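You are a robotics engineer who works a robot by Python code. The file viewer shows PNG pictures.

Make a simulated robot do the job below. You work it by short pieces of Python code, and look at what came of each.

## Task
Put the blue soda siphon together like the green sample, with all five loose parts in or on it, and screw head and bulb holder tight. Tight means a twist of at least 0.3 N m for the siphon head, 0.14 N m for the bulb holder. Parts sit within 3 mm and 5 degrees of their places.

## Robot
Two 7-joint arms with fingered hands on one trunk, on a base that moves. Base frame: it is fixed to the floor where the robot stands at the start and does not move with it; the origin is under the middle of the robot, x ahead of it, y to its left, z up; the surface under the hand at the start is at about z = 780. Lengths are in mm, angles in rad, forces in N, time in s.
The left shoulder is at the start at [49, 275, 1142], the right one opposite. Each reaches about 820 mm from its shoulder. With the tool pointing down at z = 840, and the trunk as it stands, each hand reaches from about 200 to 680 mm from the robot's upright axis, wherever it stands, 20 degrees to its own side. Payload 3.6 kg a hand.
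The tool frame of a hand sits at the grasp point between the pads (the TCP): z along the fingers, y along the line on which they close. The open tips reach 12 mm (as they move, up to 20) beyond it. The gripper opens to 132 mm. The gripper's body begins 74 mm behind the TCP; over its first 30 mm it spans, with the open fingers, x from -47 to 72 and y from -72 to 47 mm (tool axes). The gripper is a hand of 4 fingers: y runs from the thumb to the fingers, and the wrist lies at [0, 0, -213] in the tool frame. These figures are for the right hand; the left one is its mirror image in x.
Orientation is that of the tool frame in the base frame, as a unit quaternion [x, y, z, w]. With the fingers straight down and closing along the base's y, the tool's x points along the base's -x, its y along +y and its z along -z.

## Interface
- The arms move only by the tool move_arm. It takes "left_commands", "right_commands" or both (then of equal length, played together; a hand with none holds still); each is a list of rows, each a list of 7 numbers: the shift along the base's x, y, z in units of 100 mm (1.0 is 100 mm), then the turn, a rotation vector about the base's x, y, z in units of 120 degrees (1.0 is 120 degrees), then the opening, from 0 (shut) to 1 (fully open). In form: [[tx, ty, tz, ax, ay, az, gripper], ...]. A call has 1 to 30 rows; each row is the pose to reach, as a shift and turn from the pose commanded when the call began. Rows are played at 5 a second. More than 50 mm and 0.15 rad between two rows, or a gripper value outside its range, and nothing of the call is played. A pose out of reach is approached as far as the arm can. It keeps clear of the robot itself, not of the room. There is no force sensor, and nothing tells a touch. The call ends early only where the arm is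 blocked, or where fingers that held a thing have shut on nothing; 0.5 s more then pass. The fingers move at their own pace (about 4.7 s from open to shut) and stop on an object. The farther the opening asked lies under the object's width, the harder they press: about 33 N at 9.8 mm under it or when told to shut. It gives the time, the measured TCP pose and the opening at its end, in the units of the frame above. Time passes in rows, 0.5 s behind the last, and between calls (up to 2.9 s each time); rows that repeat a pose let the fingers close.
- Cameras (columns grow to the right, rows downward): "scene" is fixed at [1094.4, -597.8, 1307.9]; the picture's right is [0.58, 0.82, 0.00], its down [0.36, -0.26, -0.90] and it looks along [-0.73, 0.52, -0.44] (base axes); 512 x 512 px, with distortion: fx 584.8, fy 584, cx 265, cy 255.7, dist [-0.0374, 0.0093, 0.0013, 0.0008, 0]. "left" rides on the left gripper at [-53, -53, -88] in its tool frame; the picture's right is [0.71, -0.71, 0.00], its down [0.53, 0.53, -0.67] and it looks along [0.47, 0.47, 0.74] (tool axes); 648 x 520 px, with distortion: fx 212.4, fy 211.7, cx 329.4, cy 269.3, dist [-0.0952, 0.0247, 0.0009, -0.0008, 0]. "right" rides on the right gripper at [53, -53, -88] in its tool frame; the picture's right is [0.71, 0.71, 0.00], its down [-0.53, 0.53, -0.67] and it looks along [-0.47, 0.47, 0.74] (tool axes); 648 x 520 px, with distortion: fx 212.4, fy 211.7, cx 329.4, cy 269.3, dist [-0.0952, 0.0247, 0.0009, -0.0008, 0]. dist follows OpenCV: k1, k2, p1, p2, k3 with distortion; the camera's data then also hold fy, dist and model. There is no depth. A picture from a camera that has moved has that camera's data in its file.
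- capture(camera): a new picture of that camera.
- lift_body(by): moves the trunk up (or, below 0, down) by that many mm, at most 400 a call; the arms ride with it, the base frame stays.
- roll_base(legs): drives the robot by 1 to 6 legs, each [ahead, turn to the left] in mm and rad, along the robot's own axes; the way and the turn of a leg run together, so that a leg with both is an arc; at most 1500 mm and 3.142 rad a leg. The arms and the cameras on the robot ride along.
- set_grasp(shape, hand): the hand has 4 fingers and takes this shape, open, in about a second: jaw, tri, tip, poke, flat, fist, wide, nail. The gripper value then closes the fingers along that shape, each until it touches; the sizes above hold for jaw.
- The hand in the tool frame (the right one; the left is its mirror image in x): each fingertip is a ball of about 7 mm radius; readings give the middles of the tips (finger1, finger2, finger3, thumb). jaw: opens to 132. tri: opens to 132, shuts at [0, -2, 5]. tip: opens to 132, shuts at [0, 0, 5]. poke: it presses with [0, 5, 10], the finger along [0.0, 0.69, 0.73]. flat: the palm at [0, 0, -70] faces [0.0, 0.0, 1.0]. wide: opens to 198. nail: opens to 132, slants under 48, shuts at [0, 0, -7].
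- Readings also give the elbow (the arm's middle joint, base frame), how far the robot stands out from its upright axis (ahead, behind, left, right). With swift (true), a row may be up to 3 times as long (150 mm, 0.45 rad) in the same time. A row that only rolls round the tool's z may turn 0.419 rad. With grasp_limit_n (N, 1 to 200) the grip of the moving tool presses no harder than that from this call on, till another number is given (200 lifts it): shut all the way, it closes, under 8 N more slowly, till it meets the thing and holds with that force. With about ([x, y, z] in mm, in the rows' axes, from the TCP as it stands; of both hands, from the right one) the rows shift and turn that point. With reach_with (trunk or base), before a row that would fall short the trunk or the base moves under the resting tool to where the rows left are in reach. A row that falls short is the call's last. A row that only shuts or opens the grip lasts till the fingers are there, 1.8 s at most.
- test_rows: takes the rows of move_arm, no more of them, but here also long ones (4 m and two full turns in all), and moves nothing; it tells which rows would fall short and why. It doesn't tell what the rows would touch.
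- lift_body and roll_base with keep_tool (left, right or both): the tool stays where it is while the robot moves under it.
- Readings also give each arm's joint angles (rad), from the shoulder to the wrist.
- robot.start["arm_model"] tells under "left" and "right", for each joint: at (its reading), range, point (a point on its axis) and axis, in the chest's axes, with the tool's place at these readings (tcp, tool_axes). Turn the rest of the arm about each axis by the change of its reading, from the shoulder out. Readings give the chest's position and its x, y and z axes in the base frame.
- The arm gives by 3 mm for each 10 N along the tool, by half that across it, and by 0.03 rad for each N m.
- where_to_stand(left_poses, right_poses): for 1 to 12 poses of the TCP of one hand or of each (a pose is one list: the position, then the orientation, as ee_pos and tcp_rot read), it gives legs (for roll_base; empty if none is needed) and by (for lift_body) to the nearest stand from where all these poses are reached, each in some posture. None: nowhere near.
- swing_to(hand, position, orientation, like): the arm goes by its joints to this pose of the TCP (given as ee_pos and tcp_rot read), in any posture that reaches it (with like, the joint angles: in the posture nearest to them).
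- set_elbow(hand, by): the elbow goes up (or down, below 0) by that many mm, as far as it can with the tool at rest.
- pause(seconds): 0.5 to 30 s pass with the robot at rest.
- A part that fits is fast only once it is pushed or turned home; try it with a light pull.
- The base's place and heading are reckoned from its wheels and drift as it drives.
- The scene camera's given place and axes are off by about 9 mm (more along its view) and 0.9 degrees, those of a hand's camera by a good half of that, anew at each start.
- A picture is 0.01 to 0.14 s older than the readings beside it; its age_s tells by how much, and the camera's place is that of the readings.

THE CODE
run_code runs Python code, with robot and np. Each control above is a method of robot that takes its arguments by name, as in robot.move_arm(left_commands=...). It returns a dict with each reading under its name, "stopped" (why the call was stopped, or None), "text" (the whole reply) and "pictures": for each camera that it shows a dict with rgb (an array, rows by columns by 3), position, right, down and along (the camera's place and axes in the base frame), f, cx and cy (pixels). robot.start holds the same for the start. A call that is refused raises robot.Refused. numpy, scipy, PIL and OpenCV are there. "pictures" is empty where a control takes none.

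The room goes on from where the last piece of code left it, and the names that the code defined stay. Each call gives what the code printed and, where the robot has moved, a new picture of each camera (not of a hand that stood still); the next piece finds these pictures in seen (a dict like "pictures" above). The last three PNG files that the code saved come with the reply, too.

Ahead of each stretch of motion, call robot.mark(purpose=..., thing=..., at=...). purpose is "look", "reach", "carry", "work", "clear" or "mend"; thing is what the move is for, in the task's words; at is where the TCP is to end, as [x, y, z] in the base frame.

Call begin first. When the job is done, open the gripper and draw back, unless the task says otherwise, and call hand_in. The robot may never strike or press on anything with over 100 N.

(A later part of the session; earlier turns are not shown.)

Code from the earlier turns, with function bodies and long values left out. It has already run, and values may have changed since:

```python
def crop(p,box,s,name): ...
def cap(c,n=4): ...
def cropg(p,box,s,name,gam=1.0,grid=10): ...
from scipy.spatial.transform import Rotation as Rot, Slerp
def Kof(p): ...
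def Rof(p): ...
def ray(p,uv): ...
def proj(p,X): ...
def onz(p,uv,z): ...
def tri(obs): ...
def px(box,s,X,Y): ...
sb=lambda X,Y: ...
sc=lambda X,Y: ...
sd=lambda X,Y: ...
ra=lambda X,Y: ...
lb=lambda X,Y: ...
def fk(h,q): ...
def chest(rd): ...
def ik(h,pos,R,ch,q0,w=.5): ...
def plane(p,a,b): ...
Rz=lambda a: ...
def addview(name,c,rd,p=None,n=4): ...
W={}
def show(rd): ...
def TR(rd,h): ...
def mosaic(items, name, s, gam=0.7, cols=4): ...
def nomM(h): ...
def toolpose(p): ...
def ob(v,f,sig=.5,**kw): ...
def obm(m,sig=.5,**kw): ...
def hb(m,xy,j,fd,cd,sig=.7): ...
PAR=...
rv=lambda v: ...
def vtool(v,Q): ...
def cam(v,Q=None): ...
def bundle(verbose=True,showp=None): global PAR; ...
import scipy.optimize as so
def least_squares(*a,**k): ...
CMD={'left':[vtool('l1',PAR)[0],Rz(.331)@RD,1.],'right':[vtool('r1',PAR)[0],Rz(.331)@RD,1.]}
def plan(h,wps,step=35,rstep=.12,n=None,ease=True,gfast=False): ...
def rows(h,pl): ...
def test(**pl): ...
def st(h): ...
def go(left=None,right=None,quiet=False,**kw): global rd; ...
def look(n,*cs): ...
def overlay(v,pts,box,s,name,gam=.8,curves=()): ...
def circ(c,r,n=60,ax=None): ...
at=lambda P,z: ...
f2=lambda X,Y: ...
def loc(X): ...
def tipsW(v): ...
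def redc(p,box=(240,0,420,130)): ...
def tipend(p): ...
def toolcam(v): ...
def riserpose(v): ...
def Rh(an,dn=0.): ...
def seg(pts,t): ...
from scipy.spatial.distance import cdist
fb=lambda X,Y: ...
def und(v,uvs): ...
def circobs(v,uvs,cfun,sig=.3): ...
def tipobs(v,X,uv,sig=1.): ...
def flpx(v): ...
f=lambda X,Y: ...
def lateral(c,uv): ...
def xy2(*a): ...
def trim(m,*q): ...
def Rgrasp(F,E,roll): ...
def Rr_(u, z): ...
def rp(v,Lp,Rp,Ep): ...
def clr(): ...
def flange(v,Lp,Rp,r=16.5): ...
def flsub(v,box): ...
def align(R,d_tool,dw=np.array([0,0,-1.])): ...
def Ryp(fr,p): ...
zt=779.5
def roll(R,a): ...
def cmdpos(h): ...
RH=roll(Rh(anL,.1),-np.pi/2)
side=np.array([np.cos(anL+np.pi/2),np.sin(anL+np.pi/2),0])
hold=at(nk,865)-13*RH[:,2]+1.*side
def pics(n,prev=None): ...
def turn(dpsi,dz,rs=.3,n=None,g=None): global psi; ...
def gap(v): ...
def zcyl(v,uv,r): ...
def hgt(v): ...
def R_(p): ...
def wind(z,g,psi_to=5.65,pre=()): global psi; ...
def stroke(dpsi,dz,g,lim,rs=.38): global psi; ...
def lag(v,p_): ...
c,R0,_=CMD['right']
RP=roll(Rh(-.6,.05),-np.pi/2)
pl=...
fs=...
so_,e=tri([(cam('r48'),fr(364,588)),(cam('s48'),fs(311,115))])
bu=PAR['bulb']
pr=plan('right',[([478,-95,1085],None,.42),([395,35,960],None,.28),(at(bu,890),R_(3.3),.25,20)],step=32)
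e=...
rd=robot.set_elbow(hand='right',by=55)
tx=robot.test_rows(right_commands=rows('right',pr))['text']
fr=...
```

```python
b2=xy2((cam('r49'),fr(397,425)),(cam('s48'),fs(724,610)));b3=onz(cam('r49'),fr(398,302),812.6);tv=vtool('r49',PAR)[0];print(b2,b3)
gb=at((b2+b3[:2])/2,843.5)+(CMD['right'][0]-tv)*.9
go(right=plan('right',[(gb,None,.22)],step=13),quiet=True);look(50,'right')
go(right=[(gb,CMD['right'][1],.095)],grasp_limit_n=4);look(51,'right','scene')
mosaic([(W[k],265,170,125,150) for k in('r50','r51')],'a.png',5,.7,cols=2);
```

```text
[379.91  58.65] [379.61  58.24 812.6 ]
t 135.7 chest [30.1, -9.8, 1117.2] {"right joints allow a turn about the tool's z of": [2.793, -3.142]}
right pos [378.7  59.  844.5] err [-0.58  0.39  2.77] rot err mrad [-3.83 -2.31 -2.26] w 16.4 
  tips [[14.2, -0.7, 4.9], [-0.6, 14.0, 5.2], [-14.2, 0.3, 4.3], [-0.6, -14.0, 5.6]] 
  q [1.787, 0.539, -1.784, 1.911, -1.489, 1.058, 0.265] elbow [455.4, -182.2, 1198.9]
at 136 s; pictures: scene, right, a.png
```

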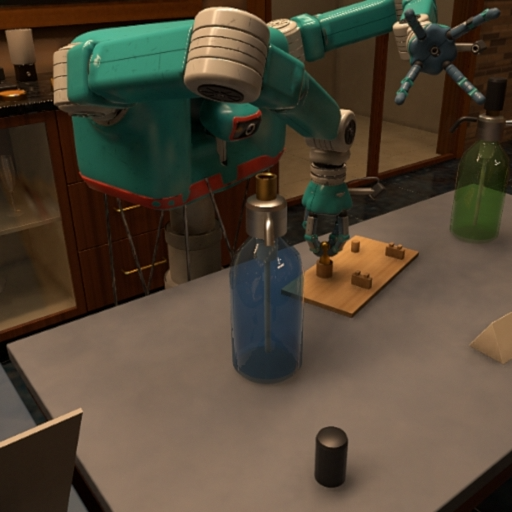

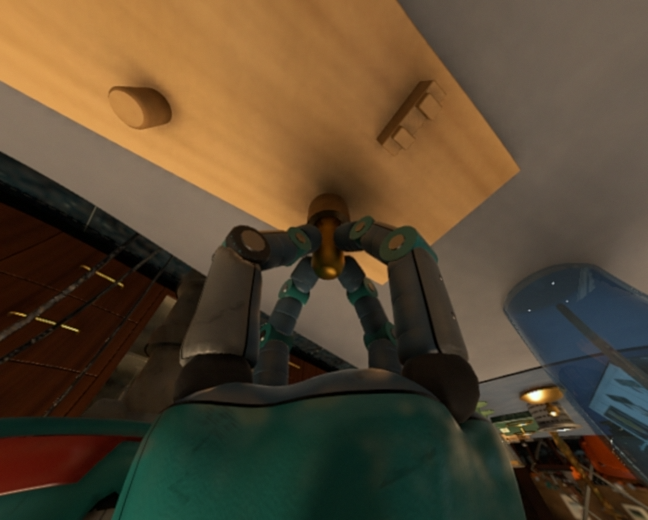

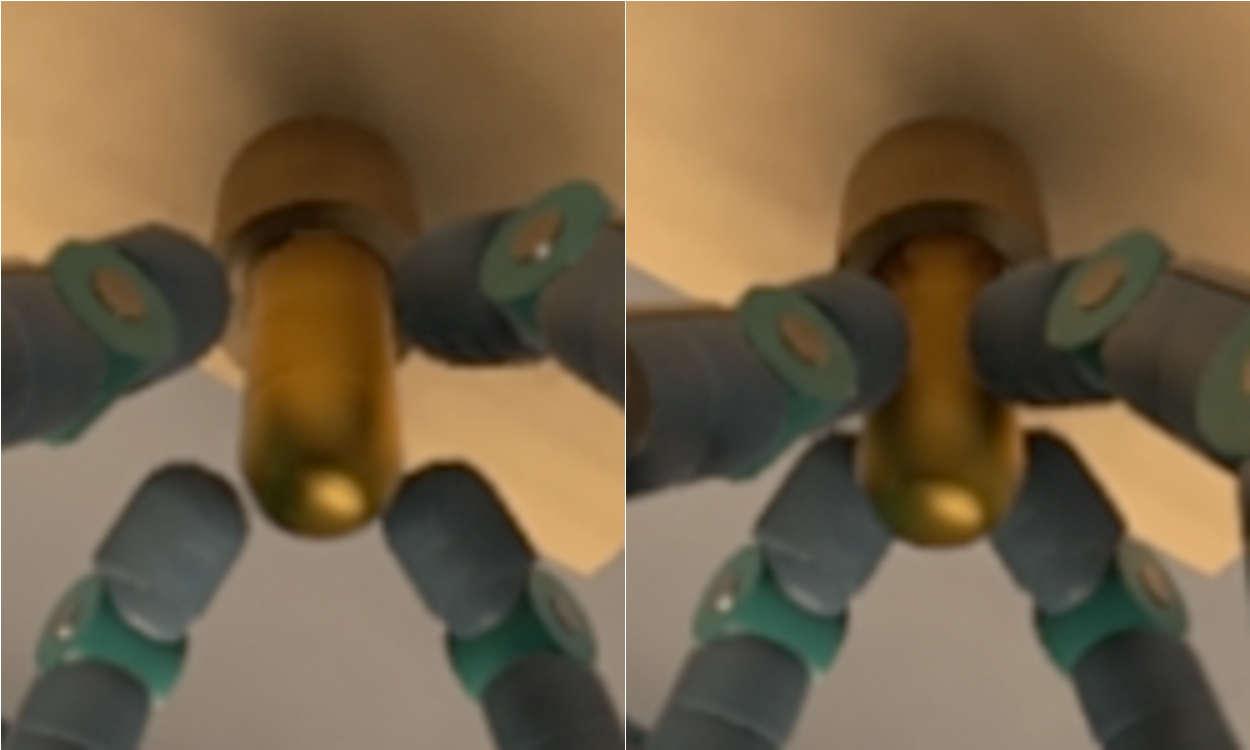

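```python
robot.mark(purpose='carry',thing='gas bulb',at=[527,-177,1098])
so_=np.array([526.6,-176.7,1063.9])
pr=plan('right',[(gb+[0,0,16],None,None,8),(gb+[0,0,40],None,None,14),([420,-5,1060],None,None),([495,-126,1136],None,None),(at(so_,1126),None,None,16)],step=34)
tx=robot.test_rows(right_commands=rows('right',pr))['text'];print(len(pr),tx[:100])
if tx.startswith('every'):
    go(right=pr);look(52,'right','scene','left');t,R=vtool('r52',PAR);print(t)
    cv=[circ(so_,13),circ(so_,10.2),circ(t+R@[0,0,-3],9),circ(t+R@[0,0,40],9)]
    fr=overlay('r52',[],(280,160,380,295),7,'a.png',.7,cv);fs=overlay('s52',[],(222,100,312,210),9,'b.png',.7,cv)
```

```text
22 every row is in reach
right fingertips at the last pose, as now bent (base frame): [[540.0, -175.0, 
t 140.4 chest [29.9, -8.8, 1117.7] {"right joints allow a turn about the tool's z of": [3.665, -2.443]}
right pos [ 526.  -176.5 1127.8] err [-0.6  0.2  1.8] rot err mrad [-1.99 -0.16 -2.26] w 16.7 
  tips [[14.2, -0.7, 4.9], [-0.6, 14.0, 5.2], [-14.0, 0.0, 3.7], [-0.2, -13.0, 5.1]] 
  q [1.998, 1.382, -1.506, 1.759, -1.08, 1.726, -0.599] elbow [382.4, -421.4, 1287.8]
[ 525.63 -176.32 1127.9 ]
at 140 s; pictures: scene, right, a.png, b.png
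```

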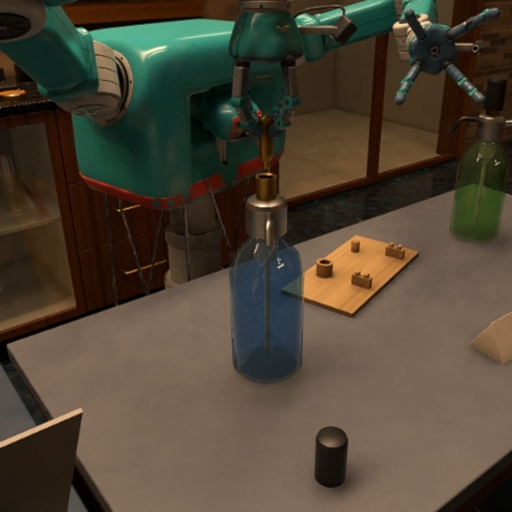

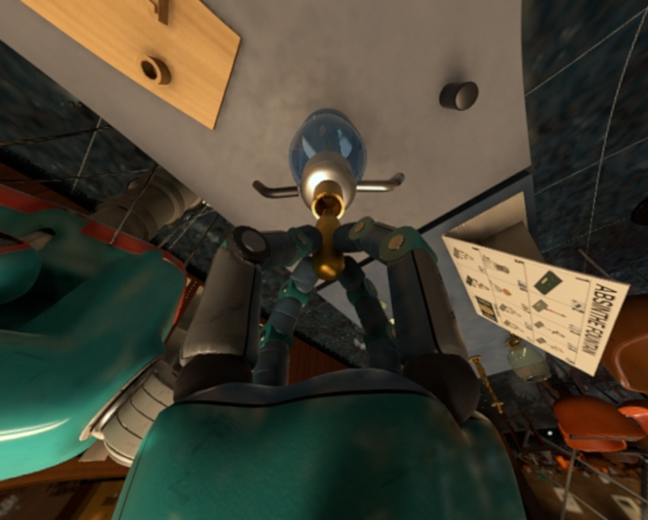

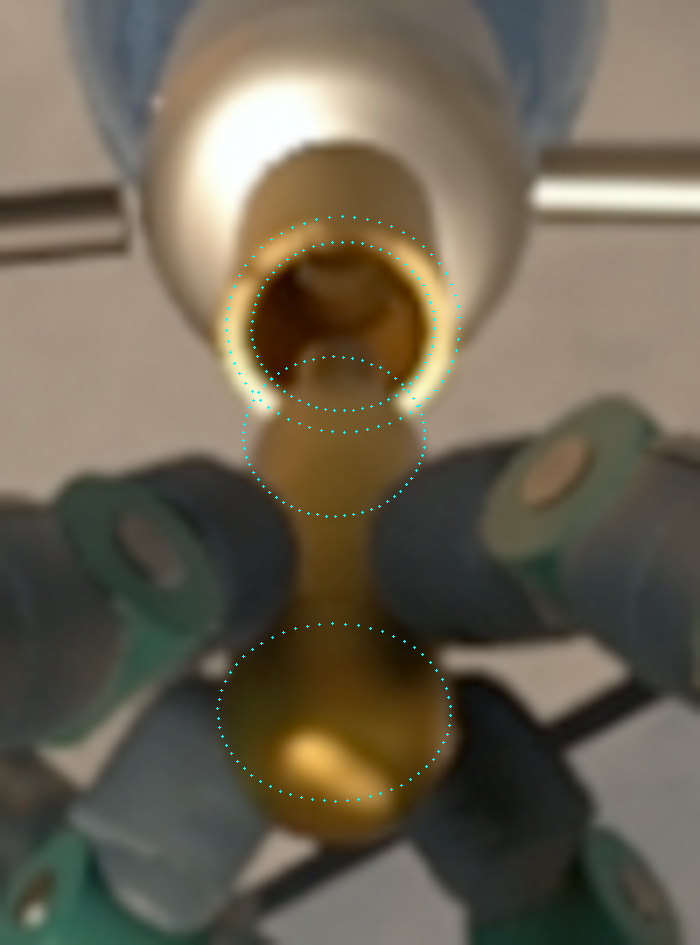

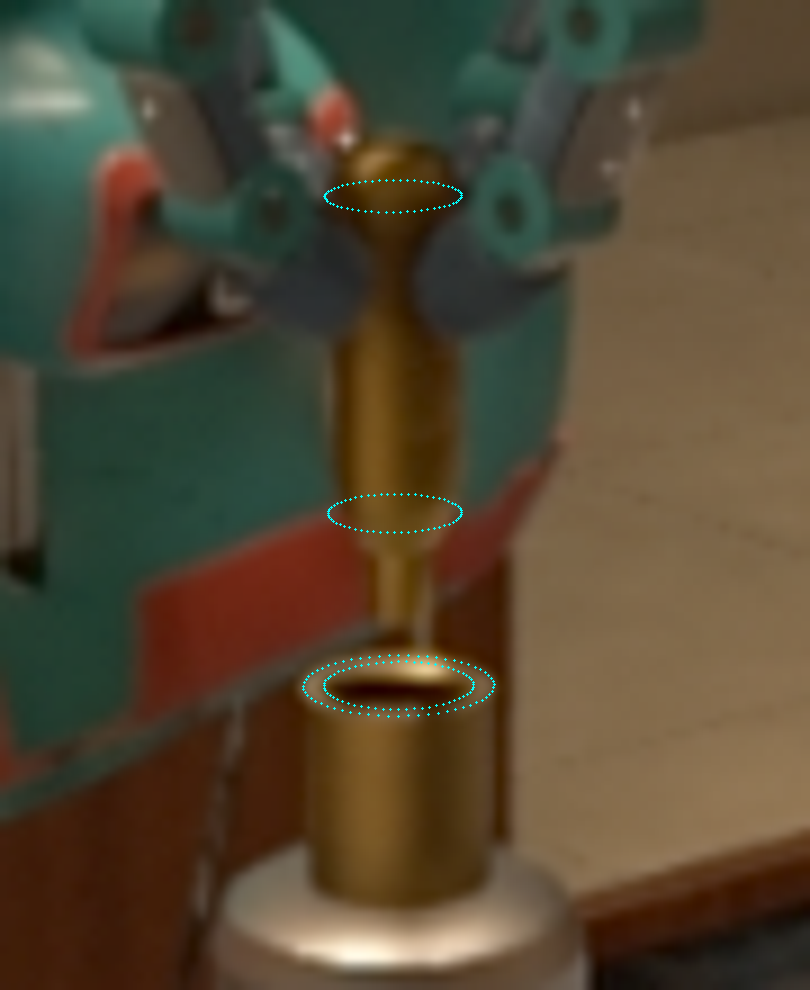

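```python
c=CMD['right'][0]+[.3,0,0]
go(right=plan('right',[(at(c,1089),None,None)],n=8));look(53,'right','scene');t,R=vtool('r53',PAR);print(t)
mosaic([(W[k],265,170,125,150) for k in('r52','r53')],'a.png',5,.7,cols=2);mosaic([(W[k],222,100,90,120) for k in('s52','s53')],'b.png',7,.7,cols=2);
```

```text
t 142.5 chest [29.9, -8.3, 1116.4] {"right joints allow a turn about the tool's z of": [3.665, -2.443]}
right pos [ 526.7 -177.6 1091.3] err [-0.2 -0.9  2.3] rot err mrad [-1.99 -0.16 -2.26] w 16.7 
  tips [[14.2, -0.7, 4.9], [-0.6, 14.0, 5.2], [-14.0, 0.0, 3.7], [-0.2, -13.0, 5.1]] 
  q [1.963, 1.403, -1.559, 1.831, -1.114, 1.632, -0.588] elbow [384.5, -425.1, 1276.2]
[ 526.31 -177.46 1091.28]
at 142 s; pictures: scene, right, a.png, b.png
```

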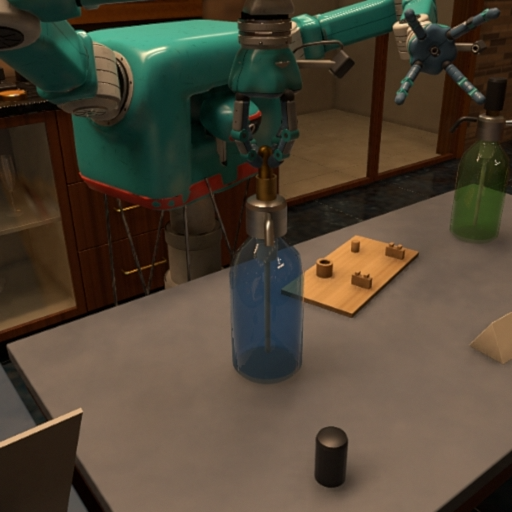

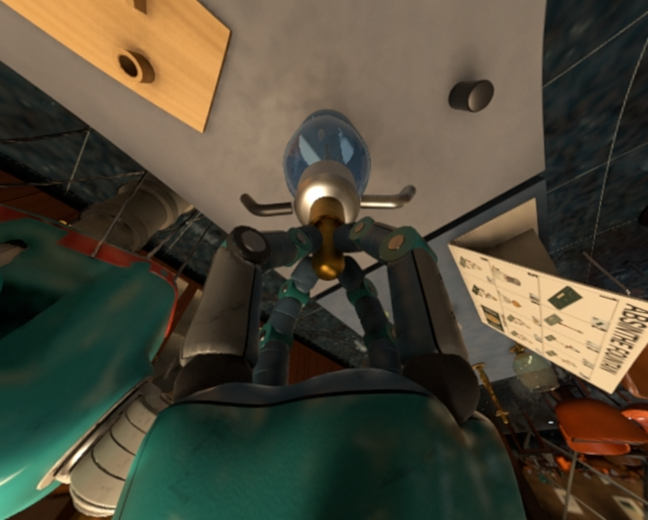

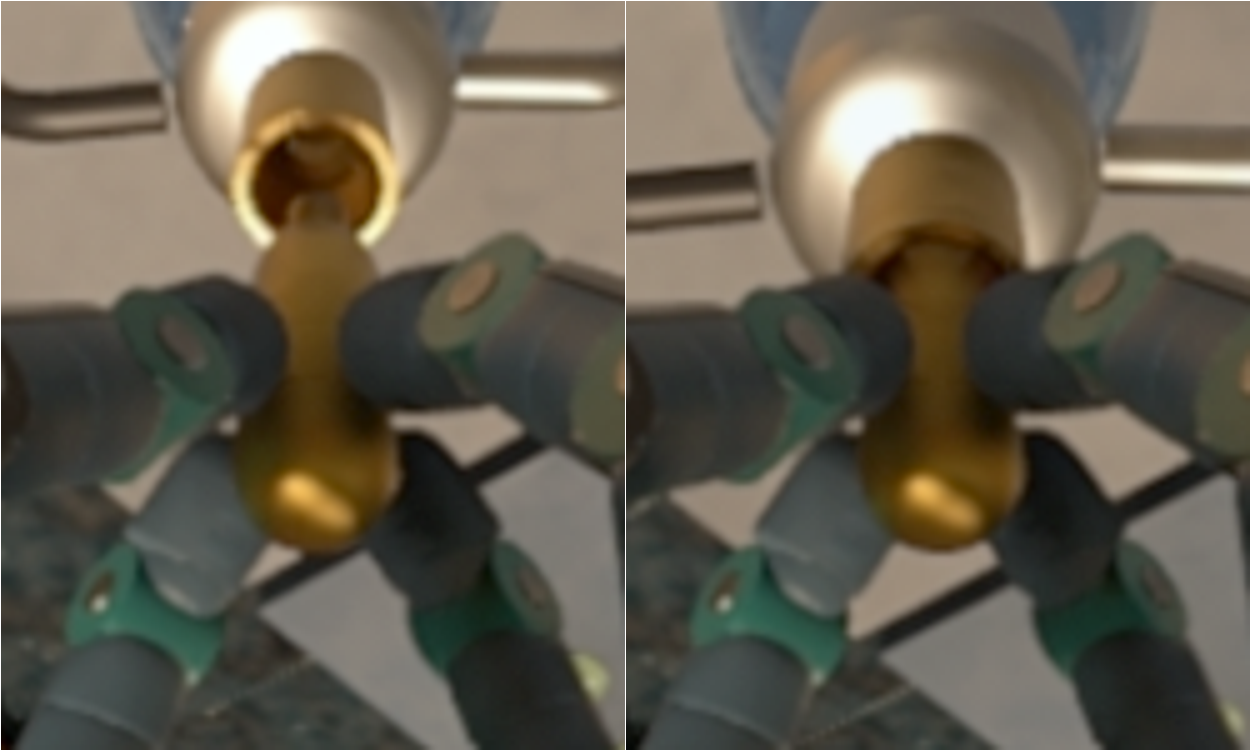

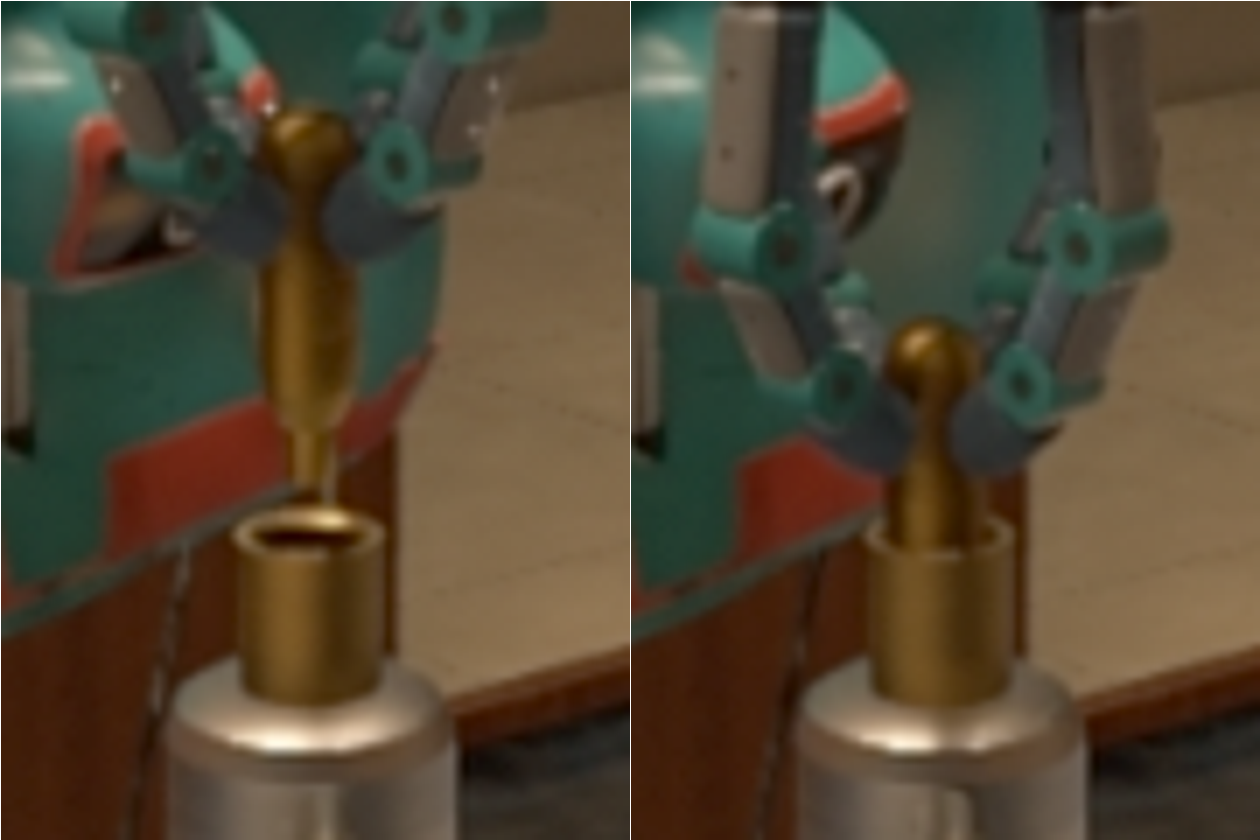

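```python
R0=CMD['right'][1]
go(right=[(at(c,1086),R0,.095),(at(c,1086),R0,.28)]);look(54,'right','scene')
fs=overlay('s54',[],(222,120,312,245),7,'b.png',.7,[circ(so_,13),circ(at(so_,1090),9)])
hd=np.array([734.5,-240.8,0])
pr=plan('right',[(at(c,1122)+[4,-1,0],None,.3,18),([640,-215,1090],R_(3.9),.36),([728,-239,930],R_(4.5),.38),(at(hd,875),R_(4.6),.38,20)],step=34)
anL=-.82;RH=roll(Rh(anL,.07),-np.pi/2);side=np.array([np.cos(anL+np.pi/2),np.sin(anL+np.pi/2),0])
hold=at(so_,865)-10*RH[:,2]+1.*side
pl=plan('left',[([458,25,1030],None,None),(hold-85*RH[:,2]+[0,0,22],RH,None),(hold,None,.86,18)],step=36)
N=max(len(pl),len(pr));pl+=[pl[-1]]*(N-len(pl));pr+=[pr[-1]]*(N-len(pr));print(N)
test(left=pl+[pl[-1]],right=pr+[(at(hd,829),R_(4.6),.36)])
dl=np.array([np.cos(np.radians(144)),np.sin(np.radians(144)),0])
SIPH=np.vstack([np.linspace(at(so_,1000),at(so_,1095),8)]+[np.linspace(at(so_,1025)+sg*25*dl,at(so_,1025)+sg*58*dl,5) for sg in(1,-1)]+[np.linspace(at(so_,1025)+sg*58*dl,at(so_,996)+sg*75*dl,5) for sg in(1,-1)])
fing=np.vstack([np.linspace(np.array(d)*33+[0,0,-78],np.array(d)*94+[0,0,-9],6) for d in([1,0,0],[-1,0,0],[0,1,0],[0,-1,0])])
print('left fingers to head',min(cdist(p[0]+fing@p[1].T,SIPH).min() for p in pl),'to axis',min(np.linalg.norm((p[0]+fing@p[1].T-so_)[:,:2],axis=1).min() for p in pl))
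q=np.array(rd['right_joint angles'])
for i,p in enumerate(pr+[(at(hd,829),R_(4.6),0)]):
    q,e,pts=ik('right',p[0],p[1],chest(rd),q)
    if i%2==0 or i==N:print(q,round(e,1),pts[3].round(),cdist(seg(pts,p[0]),SIPH).min().round())
```

```text
t 143.8 chest [29.9, -8.4, 1116.4] {"right joints allow a turn about the tool's z of": [3.665, -2.443]}
right pos [ 527.2 -176.6 1088.2] err [0.3 0.1 2.2] rot err mrad [-3.99 -0.32 -2.26] w 37.0 
  tips [[23.0, -0.1, 5.5], [0.3, 25.2, 5.0], [-25.2, 0.2, 4.6], [-0.2, -25.1, 5.1]] 
  q [1.958, 1.401, -1.559, 1.834, -1.117, 1.627, -0.585] elbow [385.7, -423.0, 1276.1]
20
every row is in reach
left fingertips at the last pose, as now bent (base frame): [[559.0, -113.0, 800.0], [462.0, -204.0, 800.0], [469.0, -211.0, 932.0], [565.0, -119.0, 933.0]]
right fingertips at the last pose, as now bent (base frame): [[737.0, -217.0, 826.0], [759.0, -244.0, 826.0], [732.0, -266.0, 826.0], [710.0, -238.0, 826.0]]
left fingers to head 56.48679795599624 to axis 63.664279550442835
[ 1.96  1.4  -1.56  1.83 -1.12  1.62 -0.59] 0.0 [ 383. -426. 1275.] 5.0
[ 2.    1.39 -1.54  1.77 -1.09  1.69 -0.61] 0.0 [ 381. -422. 1283.] 23.0
[ 1.97  1.37 -1.53  1.7  -1.11  1.71 -0.82] 0.0 [ 386. -418. 1280.] 32.0
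[ 1.91  1.33 -1.53  1.51 -1.17  1.71 -1.21] 0.0 [ 399. -407. 1268.] 74.0
[ 1.84  1.25 -1.54  1.3  -1.22  1.7  -1.59] 0.0 [ 416. -390. 1255.] 94.0
[ 1.73  1.18 -1.55  1.13 -1.26  1.63 -1.92] 0.0 [ 433. -374. 1230.] 104.0
[ 1.61  1.07 -1.55  0.95 -1.29  1.52 -2.25] 0.0 [ 450. -353. 1193.] 128.0
[ 1.51  0.99 -1.55  0.83 -1.3   1.45 -2.5 ] 0.0 [ 459. -338. 1161.] 140.0
[ 1.45  0.95 -1.55  0.77 -1.3   1.4  -2.59] 0.0 [ 462. -330. 1141.] 122.0
[ 1.43  0.94 -1.55  0.75 -1.31  1.38 -2.62] 0.0 [ 463. -328. 1135.] 116.0
[ 1.36  0.88 -1.55  0.69 -1.31  1.31 -2.65] 0.0 [ 464. -318. 1109.] 89.0
at 144 s; pictures: scene, right, b.png
```

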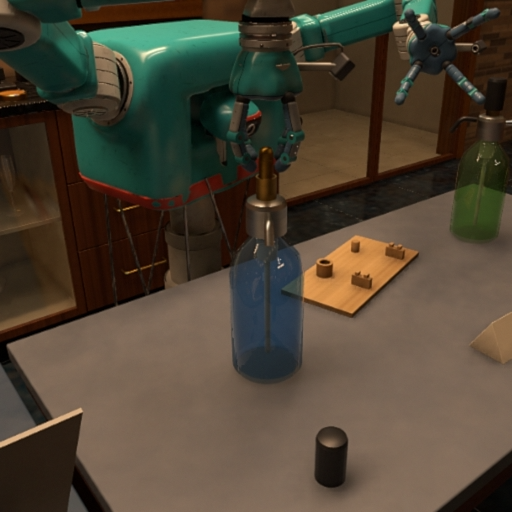

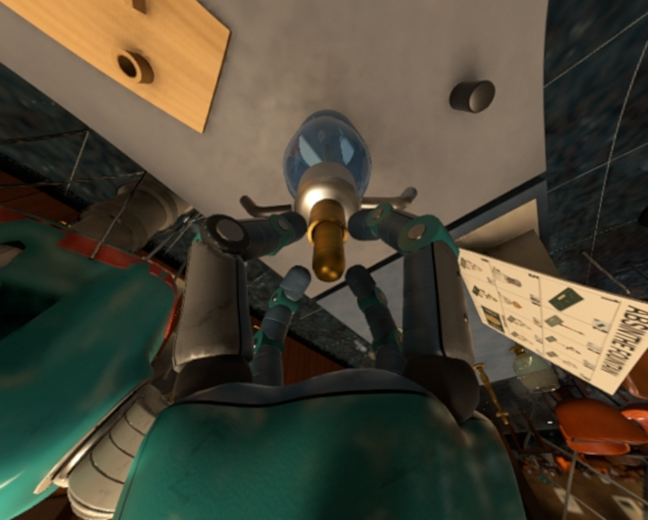

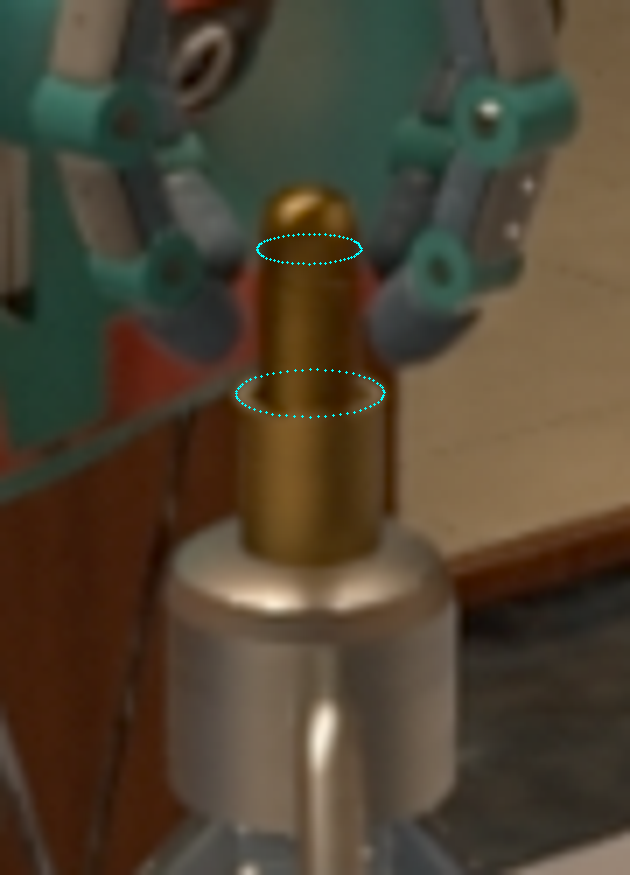

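```python
robot.mark(purpose='reach',thing='bulb holder',at=[735,-241,831])
go(left=pl,right=pr);look(55,'left','right','scene')
print([(np.linalg.norm((x-so_)[:2]).round(1),x[2].round()) for x in tipsW('l55')],vtool('r55',PAR)[0])
fl=overlay('l55',tipsW('l55'),(0,60,648,420),2,'a.png',.7,[circ(at(so_,z),49.,100) for z in(810,866,915)])
cv=[circ(at(hd,zt),17.5),circ(at(hd,835),17.5)]
fr=overlay('r55',[],(260,150,400,320),6,'b.png',.6,cv)
fs=overlay('s55',[],(290,380,380,495),8,'c.png',.6,cv)
```

```text
t 148.0 chest [30.3, -9.3, 1118.2] {'left hand out of reach, approached as far as the arm can': "row 20 (row 20: the arm would meet the robot's body; short by 4.0 mm and 0.0 rad)", "left joints allow a turn about the tool's z of": [0.0, -0.349], "right joints allow a turn about the tool's z of": [5.76, -0.349]}
left pos [ 517.3 -167.4  866.1] err [-3.23  1.32  0.4 ] rot err mrad [ 0.22 -0.9   4.41] w 170.6 
  tips [[-92.1, 0.1, -7.3], [-0.6, 91.1, -7.9], [91.2, -0.2, -7.7], [0.4, -90.6, -7.2]] 
  q [1.23, -0.136, -1.595, 1.089, -0.904, -0.475, -0.159] elbow [251.2, 229.1, 985.7]
right pos [ 734.  -239.4  876.5] err [-0.5  1.4  1.5] rot err mrad [-2.67  2.98 -0.8 ] w 50.4 
  tips [[32.4, -0.2, 5.3], [0.4, 32.5, 5.2], [-31.0, -0.9, 4.9], [0.1, -31.6, 4.8]] 
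  q [1.421, 0.937, -1.501, 0.766, -1.347, 1.4, -2.606] elbow [464.6, -333.0, 1134.3]
[(np.float64(69.5), np.float64(801.0)), (np.float64(68.7), np.float64(801.0)), (np.float64(66.3), np.float64(930.0)), (np.float64(65.5), np.float64(930.0))] [ 732.82 -239.81  876.5 ]
at 148 s; pictures: scene, right, left, a.png, b.png, c.png
```

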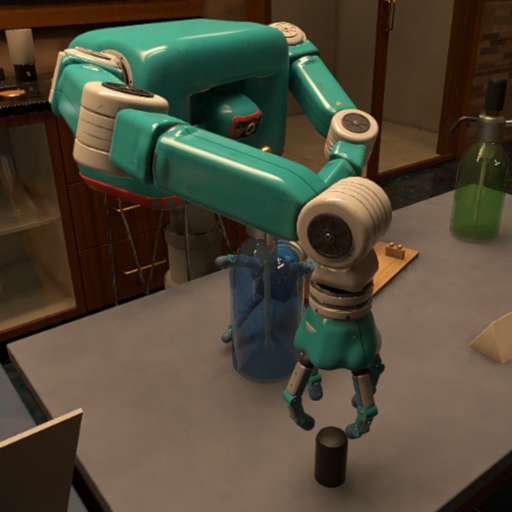

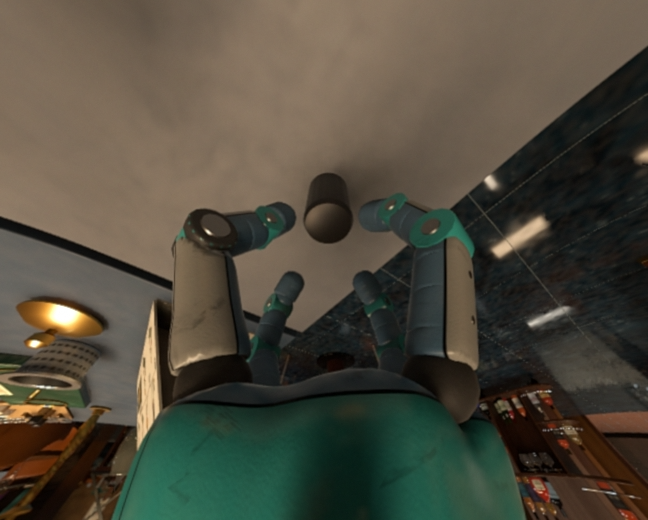

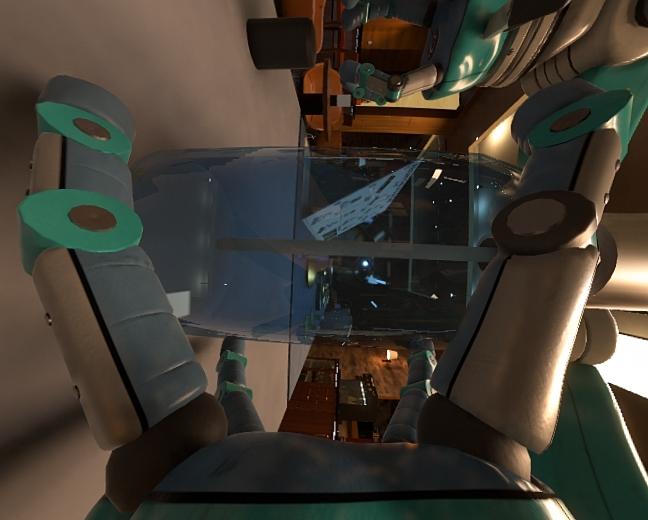

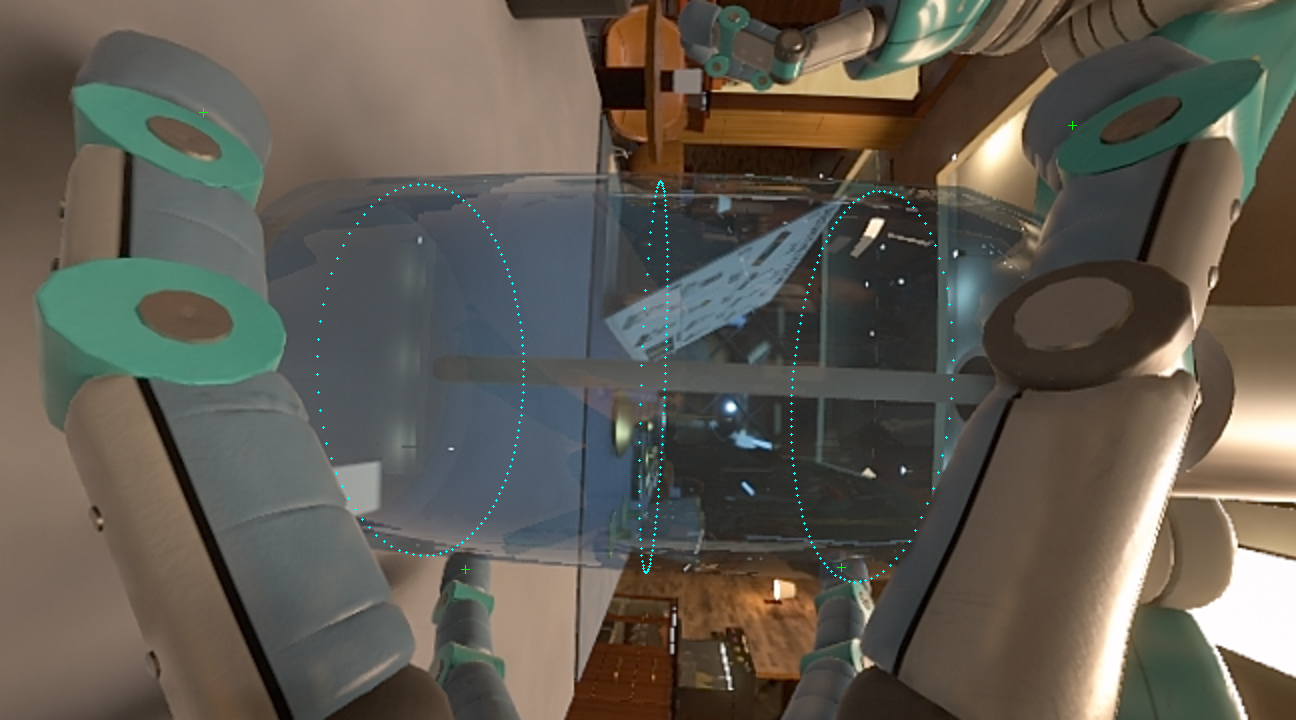

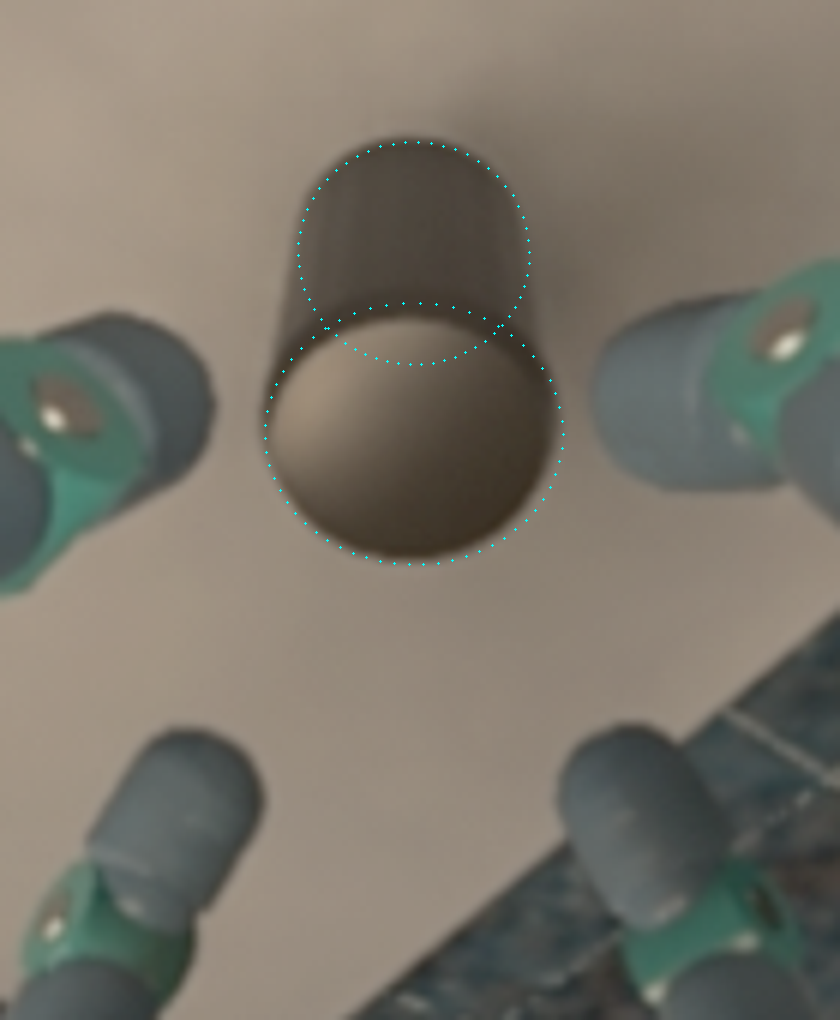

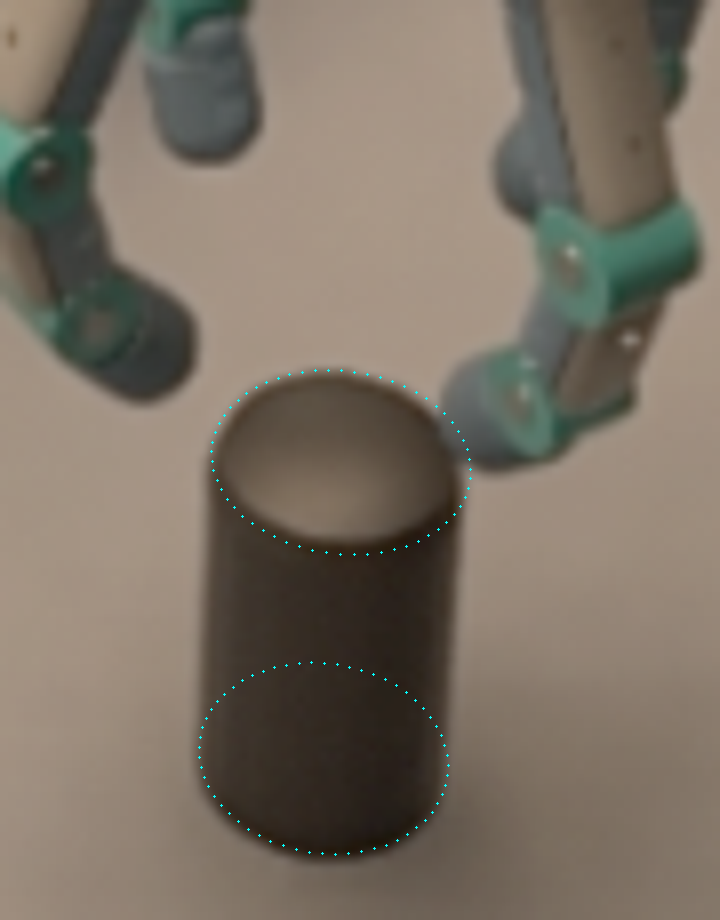

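```python
hold=np.array([517.5,-167.3,865.6]);CMD['left']=[hold,RH,.86]
tv=vtool('r55',PAR)[0];gk=np.array([734.1,-240.7,828.])+(CMD['right'][0]-tv)
pr=plan('right',[(gk,None,.34)],step=13)
go(left=[(hold,RH,.62)]*len(pr),right=pr,grasp_limit_n=15);look(56,'right')
go(right=[(gk,CMD['right'][1],.2)],grasp_limit_n=6);look(57,'right','scene','left');st('left')
mosaic([(W[k],265,170,125,150) for k in('r56','r57')],'a.png',5,.6,cols=2);
```

```text
t 149.4 chest [30.1, -9.1, 1118.2] {"left joints allow a turn about the tool's z of": [0.0, -0.349], "right joints allow a turn about the tool's z of": [5.76, -0.349]}
left pos [ 515.7 -166.4  866.3] err [-1.8  0.9  0.7] rot err mrad [0.66 5.63 0.31] w 129.4 
  tips [[-73.0, 0.0, 4.5], [-0.1, 70.8, 4.8], [73.2, -0.1, 4.7], [0.0, -75.8, 2.8]] 
  q [1.234, -0.129, -1.595, 1.098, -0.897, -0.471, -0.161] elbow [253.8, 229.6, 987.4]
right pos [ 736.1 -242.6  827.3] err [ 0.32 -0.91  0.8 ] rot err mrad [-2.67  2.98 -0.8 ] w 44.4 
  tips [[29.1, 0.2, 5.8], [0.1, 29.3, 5.5], [-29.2, 0.4, 5.0], [-0.3, -29.3, 5.2]] 
  q [1.344, 0.867, -1.497, 0.674, -1.351, 1.33, -2.651] elbow [463.5, -318.6, 1104.7]
t 150.7 chest [30.2, -9.1, 1118.2] {"right joints allow a turn about the tool's z of": [5.76, -0.349]}
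right pos [ 736.  -242.7  826.8] err [ 0.22 -1.01  0.3 ] rot err mrad [-2.67  2.98 -0.8 ] w 32.2 
  tips [[22.1, 0.7, 5.0], [0.0, 22.0, 4.6], [-22.4, 0.2, 5.8], [0.1, -22.4, 4.9]] 
  q [1.344, 0.869, -1.497, 0.677, -1.353, 1.328, -2.649] elbow [462.4, -317.7, 1106.2]
left pos [ 516.  -166.3  866.3] err [-1.5  1.   0.7] rot err mrad [0.66 5.63 0.31] w 128.9 
  tips [[-73.0, 0.0, 4.5], [-0.1, 70.8, 4.8], [73.2, -0.1, 4.7], [0.0, -75.8, 2.8]] 
  q [1.234, -0.129, -1.595, 1.098, -0.899, -0.469, -0.159] elbow [253.8, 229.6, 987.4]
at 151 s; pictures: scene, right, left, a.png
```

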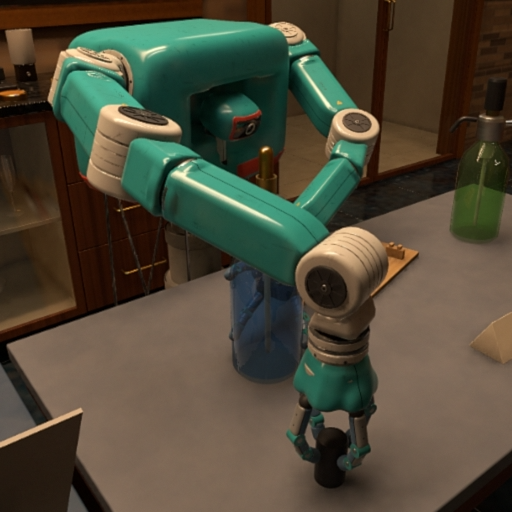

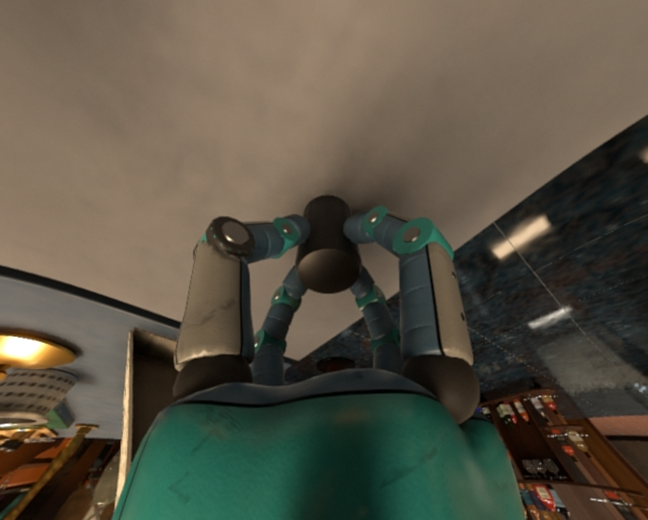

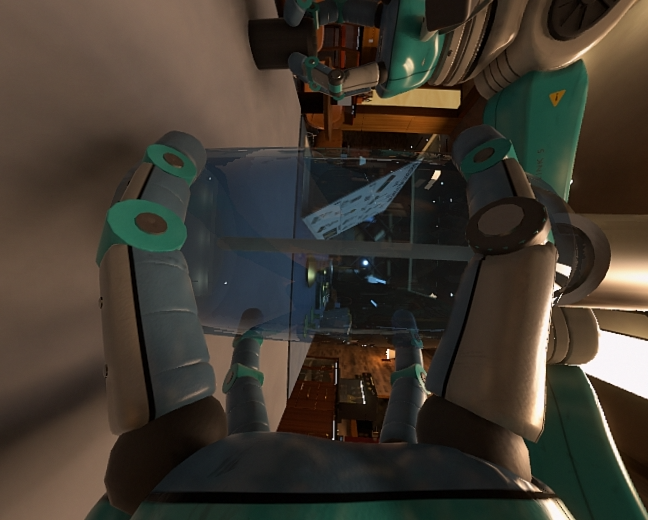

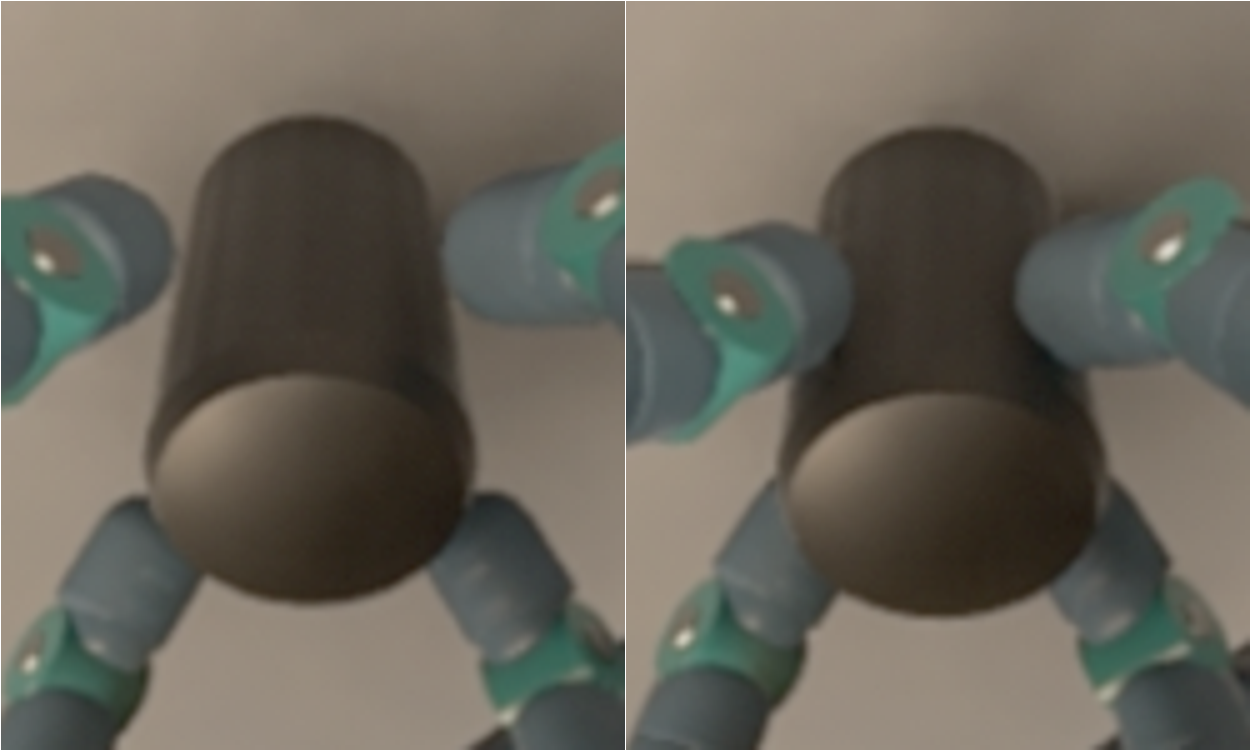

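```python
robot.mark(purpose='carry',thing='bulb holder',at=[527,-177,1105])
psi=5.55
pr=plan('right',[(gk+[-3,0,45],None,None,22),([665,-222,1095],R_(5.1),None),([565,-189,1165],R_(5.42),None),(at(so_,1154),R_(psi),None,16)],step=34,rstep=.13)
tx=robot.test_rows(right_commands=rows('right',pr))['text'];print(len(pr),tx[:200])
if tx.startswith('every'):
    go(right=pr);look(58,'right','scene','left');t,R=vtool('r58',PAR);print(t)
    cv=[circ(so_,13),circ(t+R@[0,0,-6],17.5),circ(t+R@[0,0,47.5],17.5),circ(at(so_,1030),25)]
    fr=overlay('r58',[],(275,130,385,305),6,'a.png',.6,cv);fs=overlay('s58',[],(215,80,315,215),8,'b.png',.55,cv)
```

```text
19 every row is in reach
right fingertips at the last pose, as now bent (base frame): [[510.0, -162.0, 1151.0], [542.0, -160.0, 1151.0], [543.0, -192.0, 1151.0], [512.0, -193.0, 1151.0]]
t 155.7 chest [30.0, -9.1, 1118.6] {"right joints allow a turn about the tool's z of": [6.109, -0.175]}
right pos [ 526.1 -176.6 1156.4] err [-0.5  0.1  2.4] rot err mrad [-4.45 -0.43  3.  ] w 31.5 
  tips [[22.1, 0.7, 5.0], [0.0, 22.0, 4.6], [-22.4, 0.2, 5.8], [0.1, -22.4, 4.9]] 
  q [1.934, 1.356, -1.34, 1.693, -1.094, 1.845, -2.838] elbow [390.0, -415.0, 1279.0]
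[ 524.79 -176.73 1155.69]
at 156 s; pictures: scene, right, a.png, b.png
```

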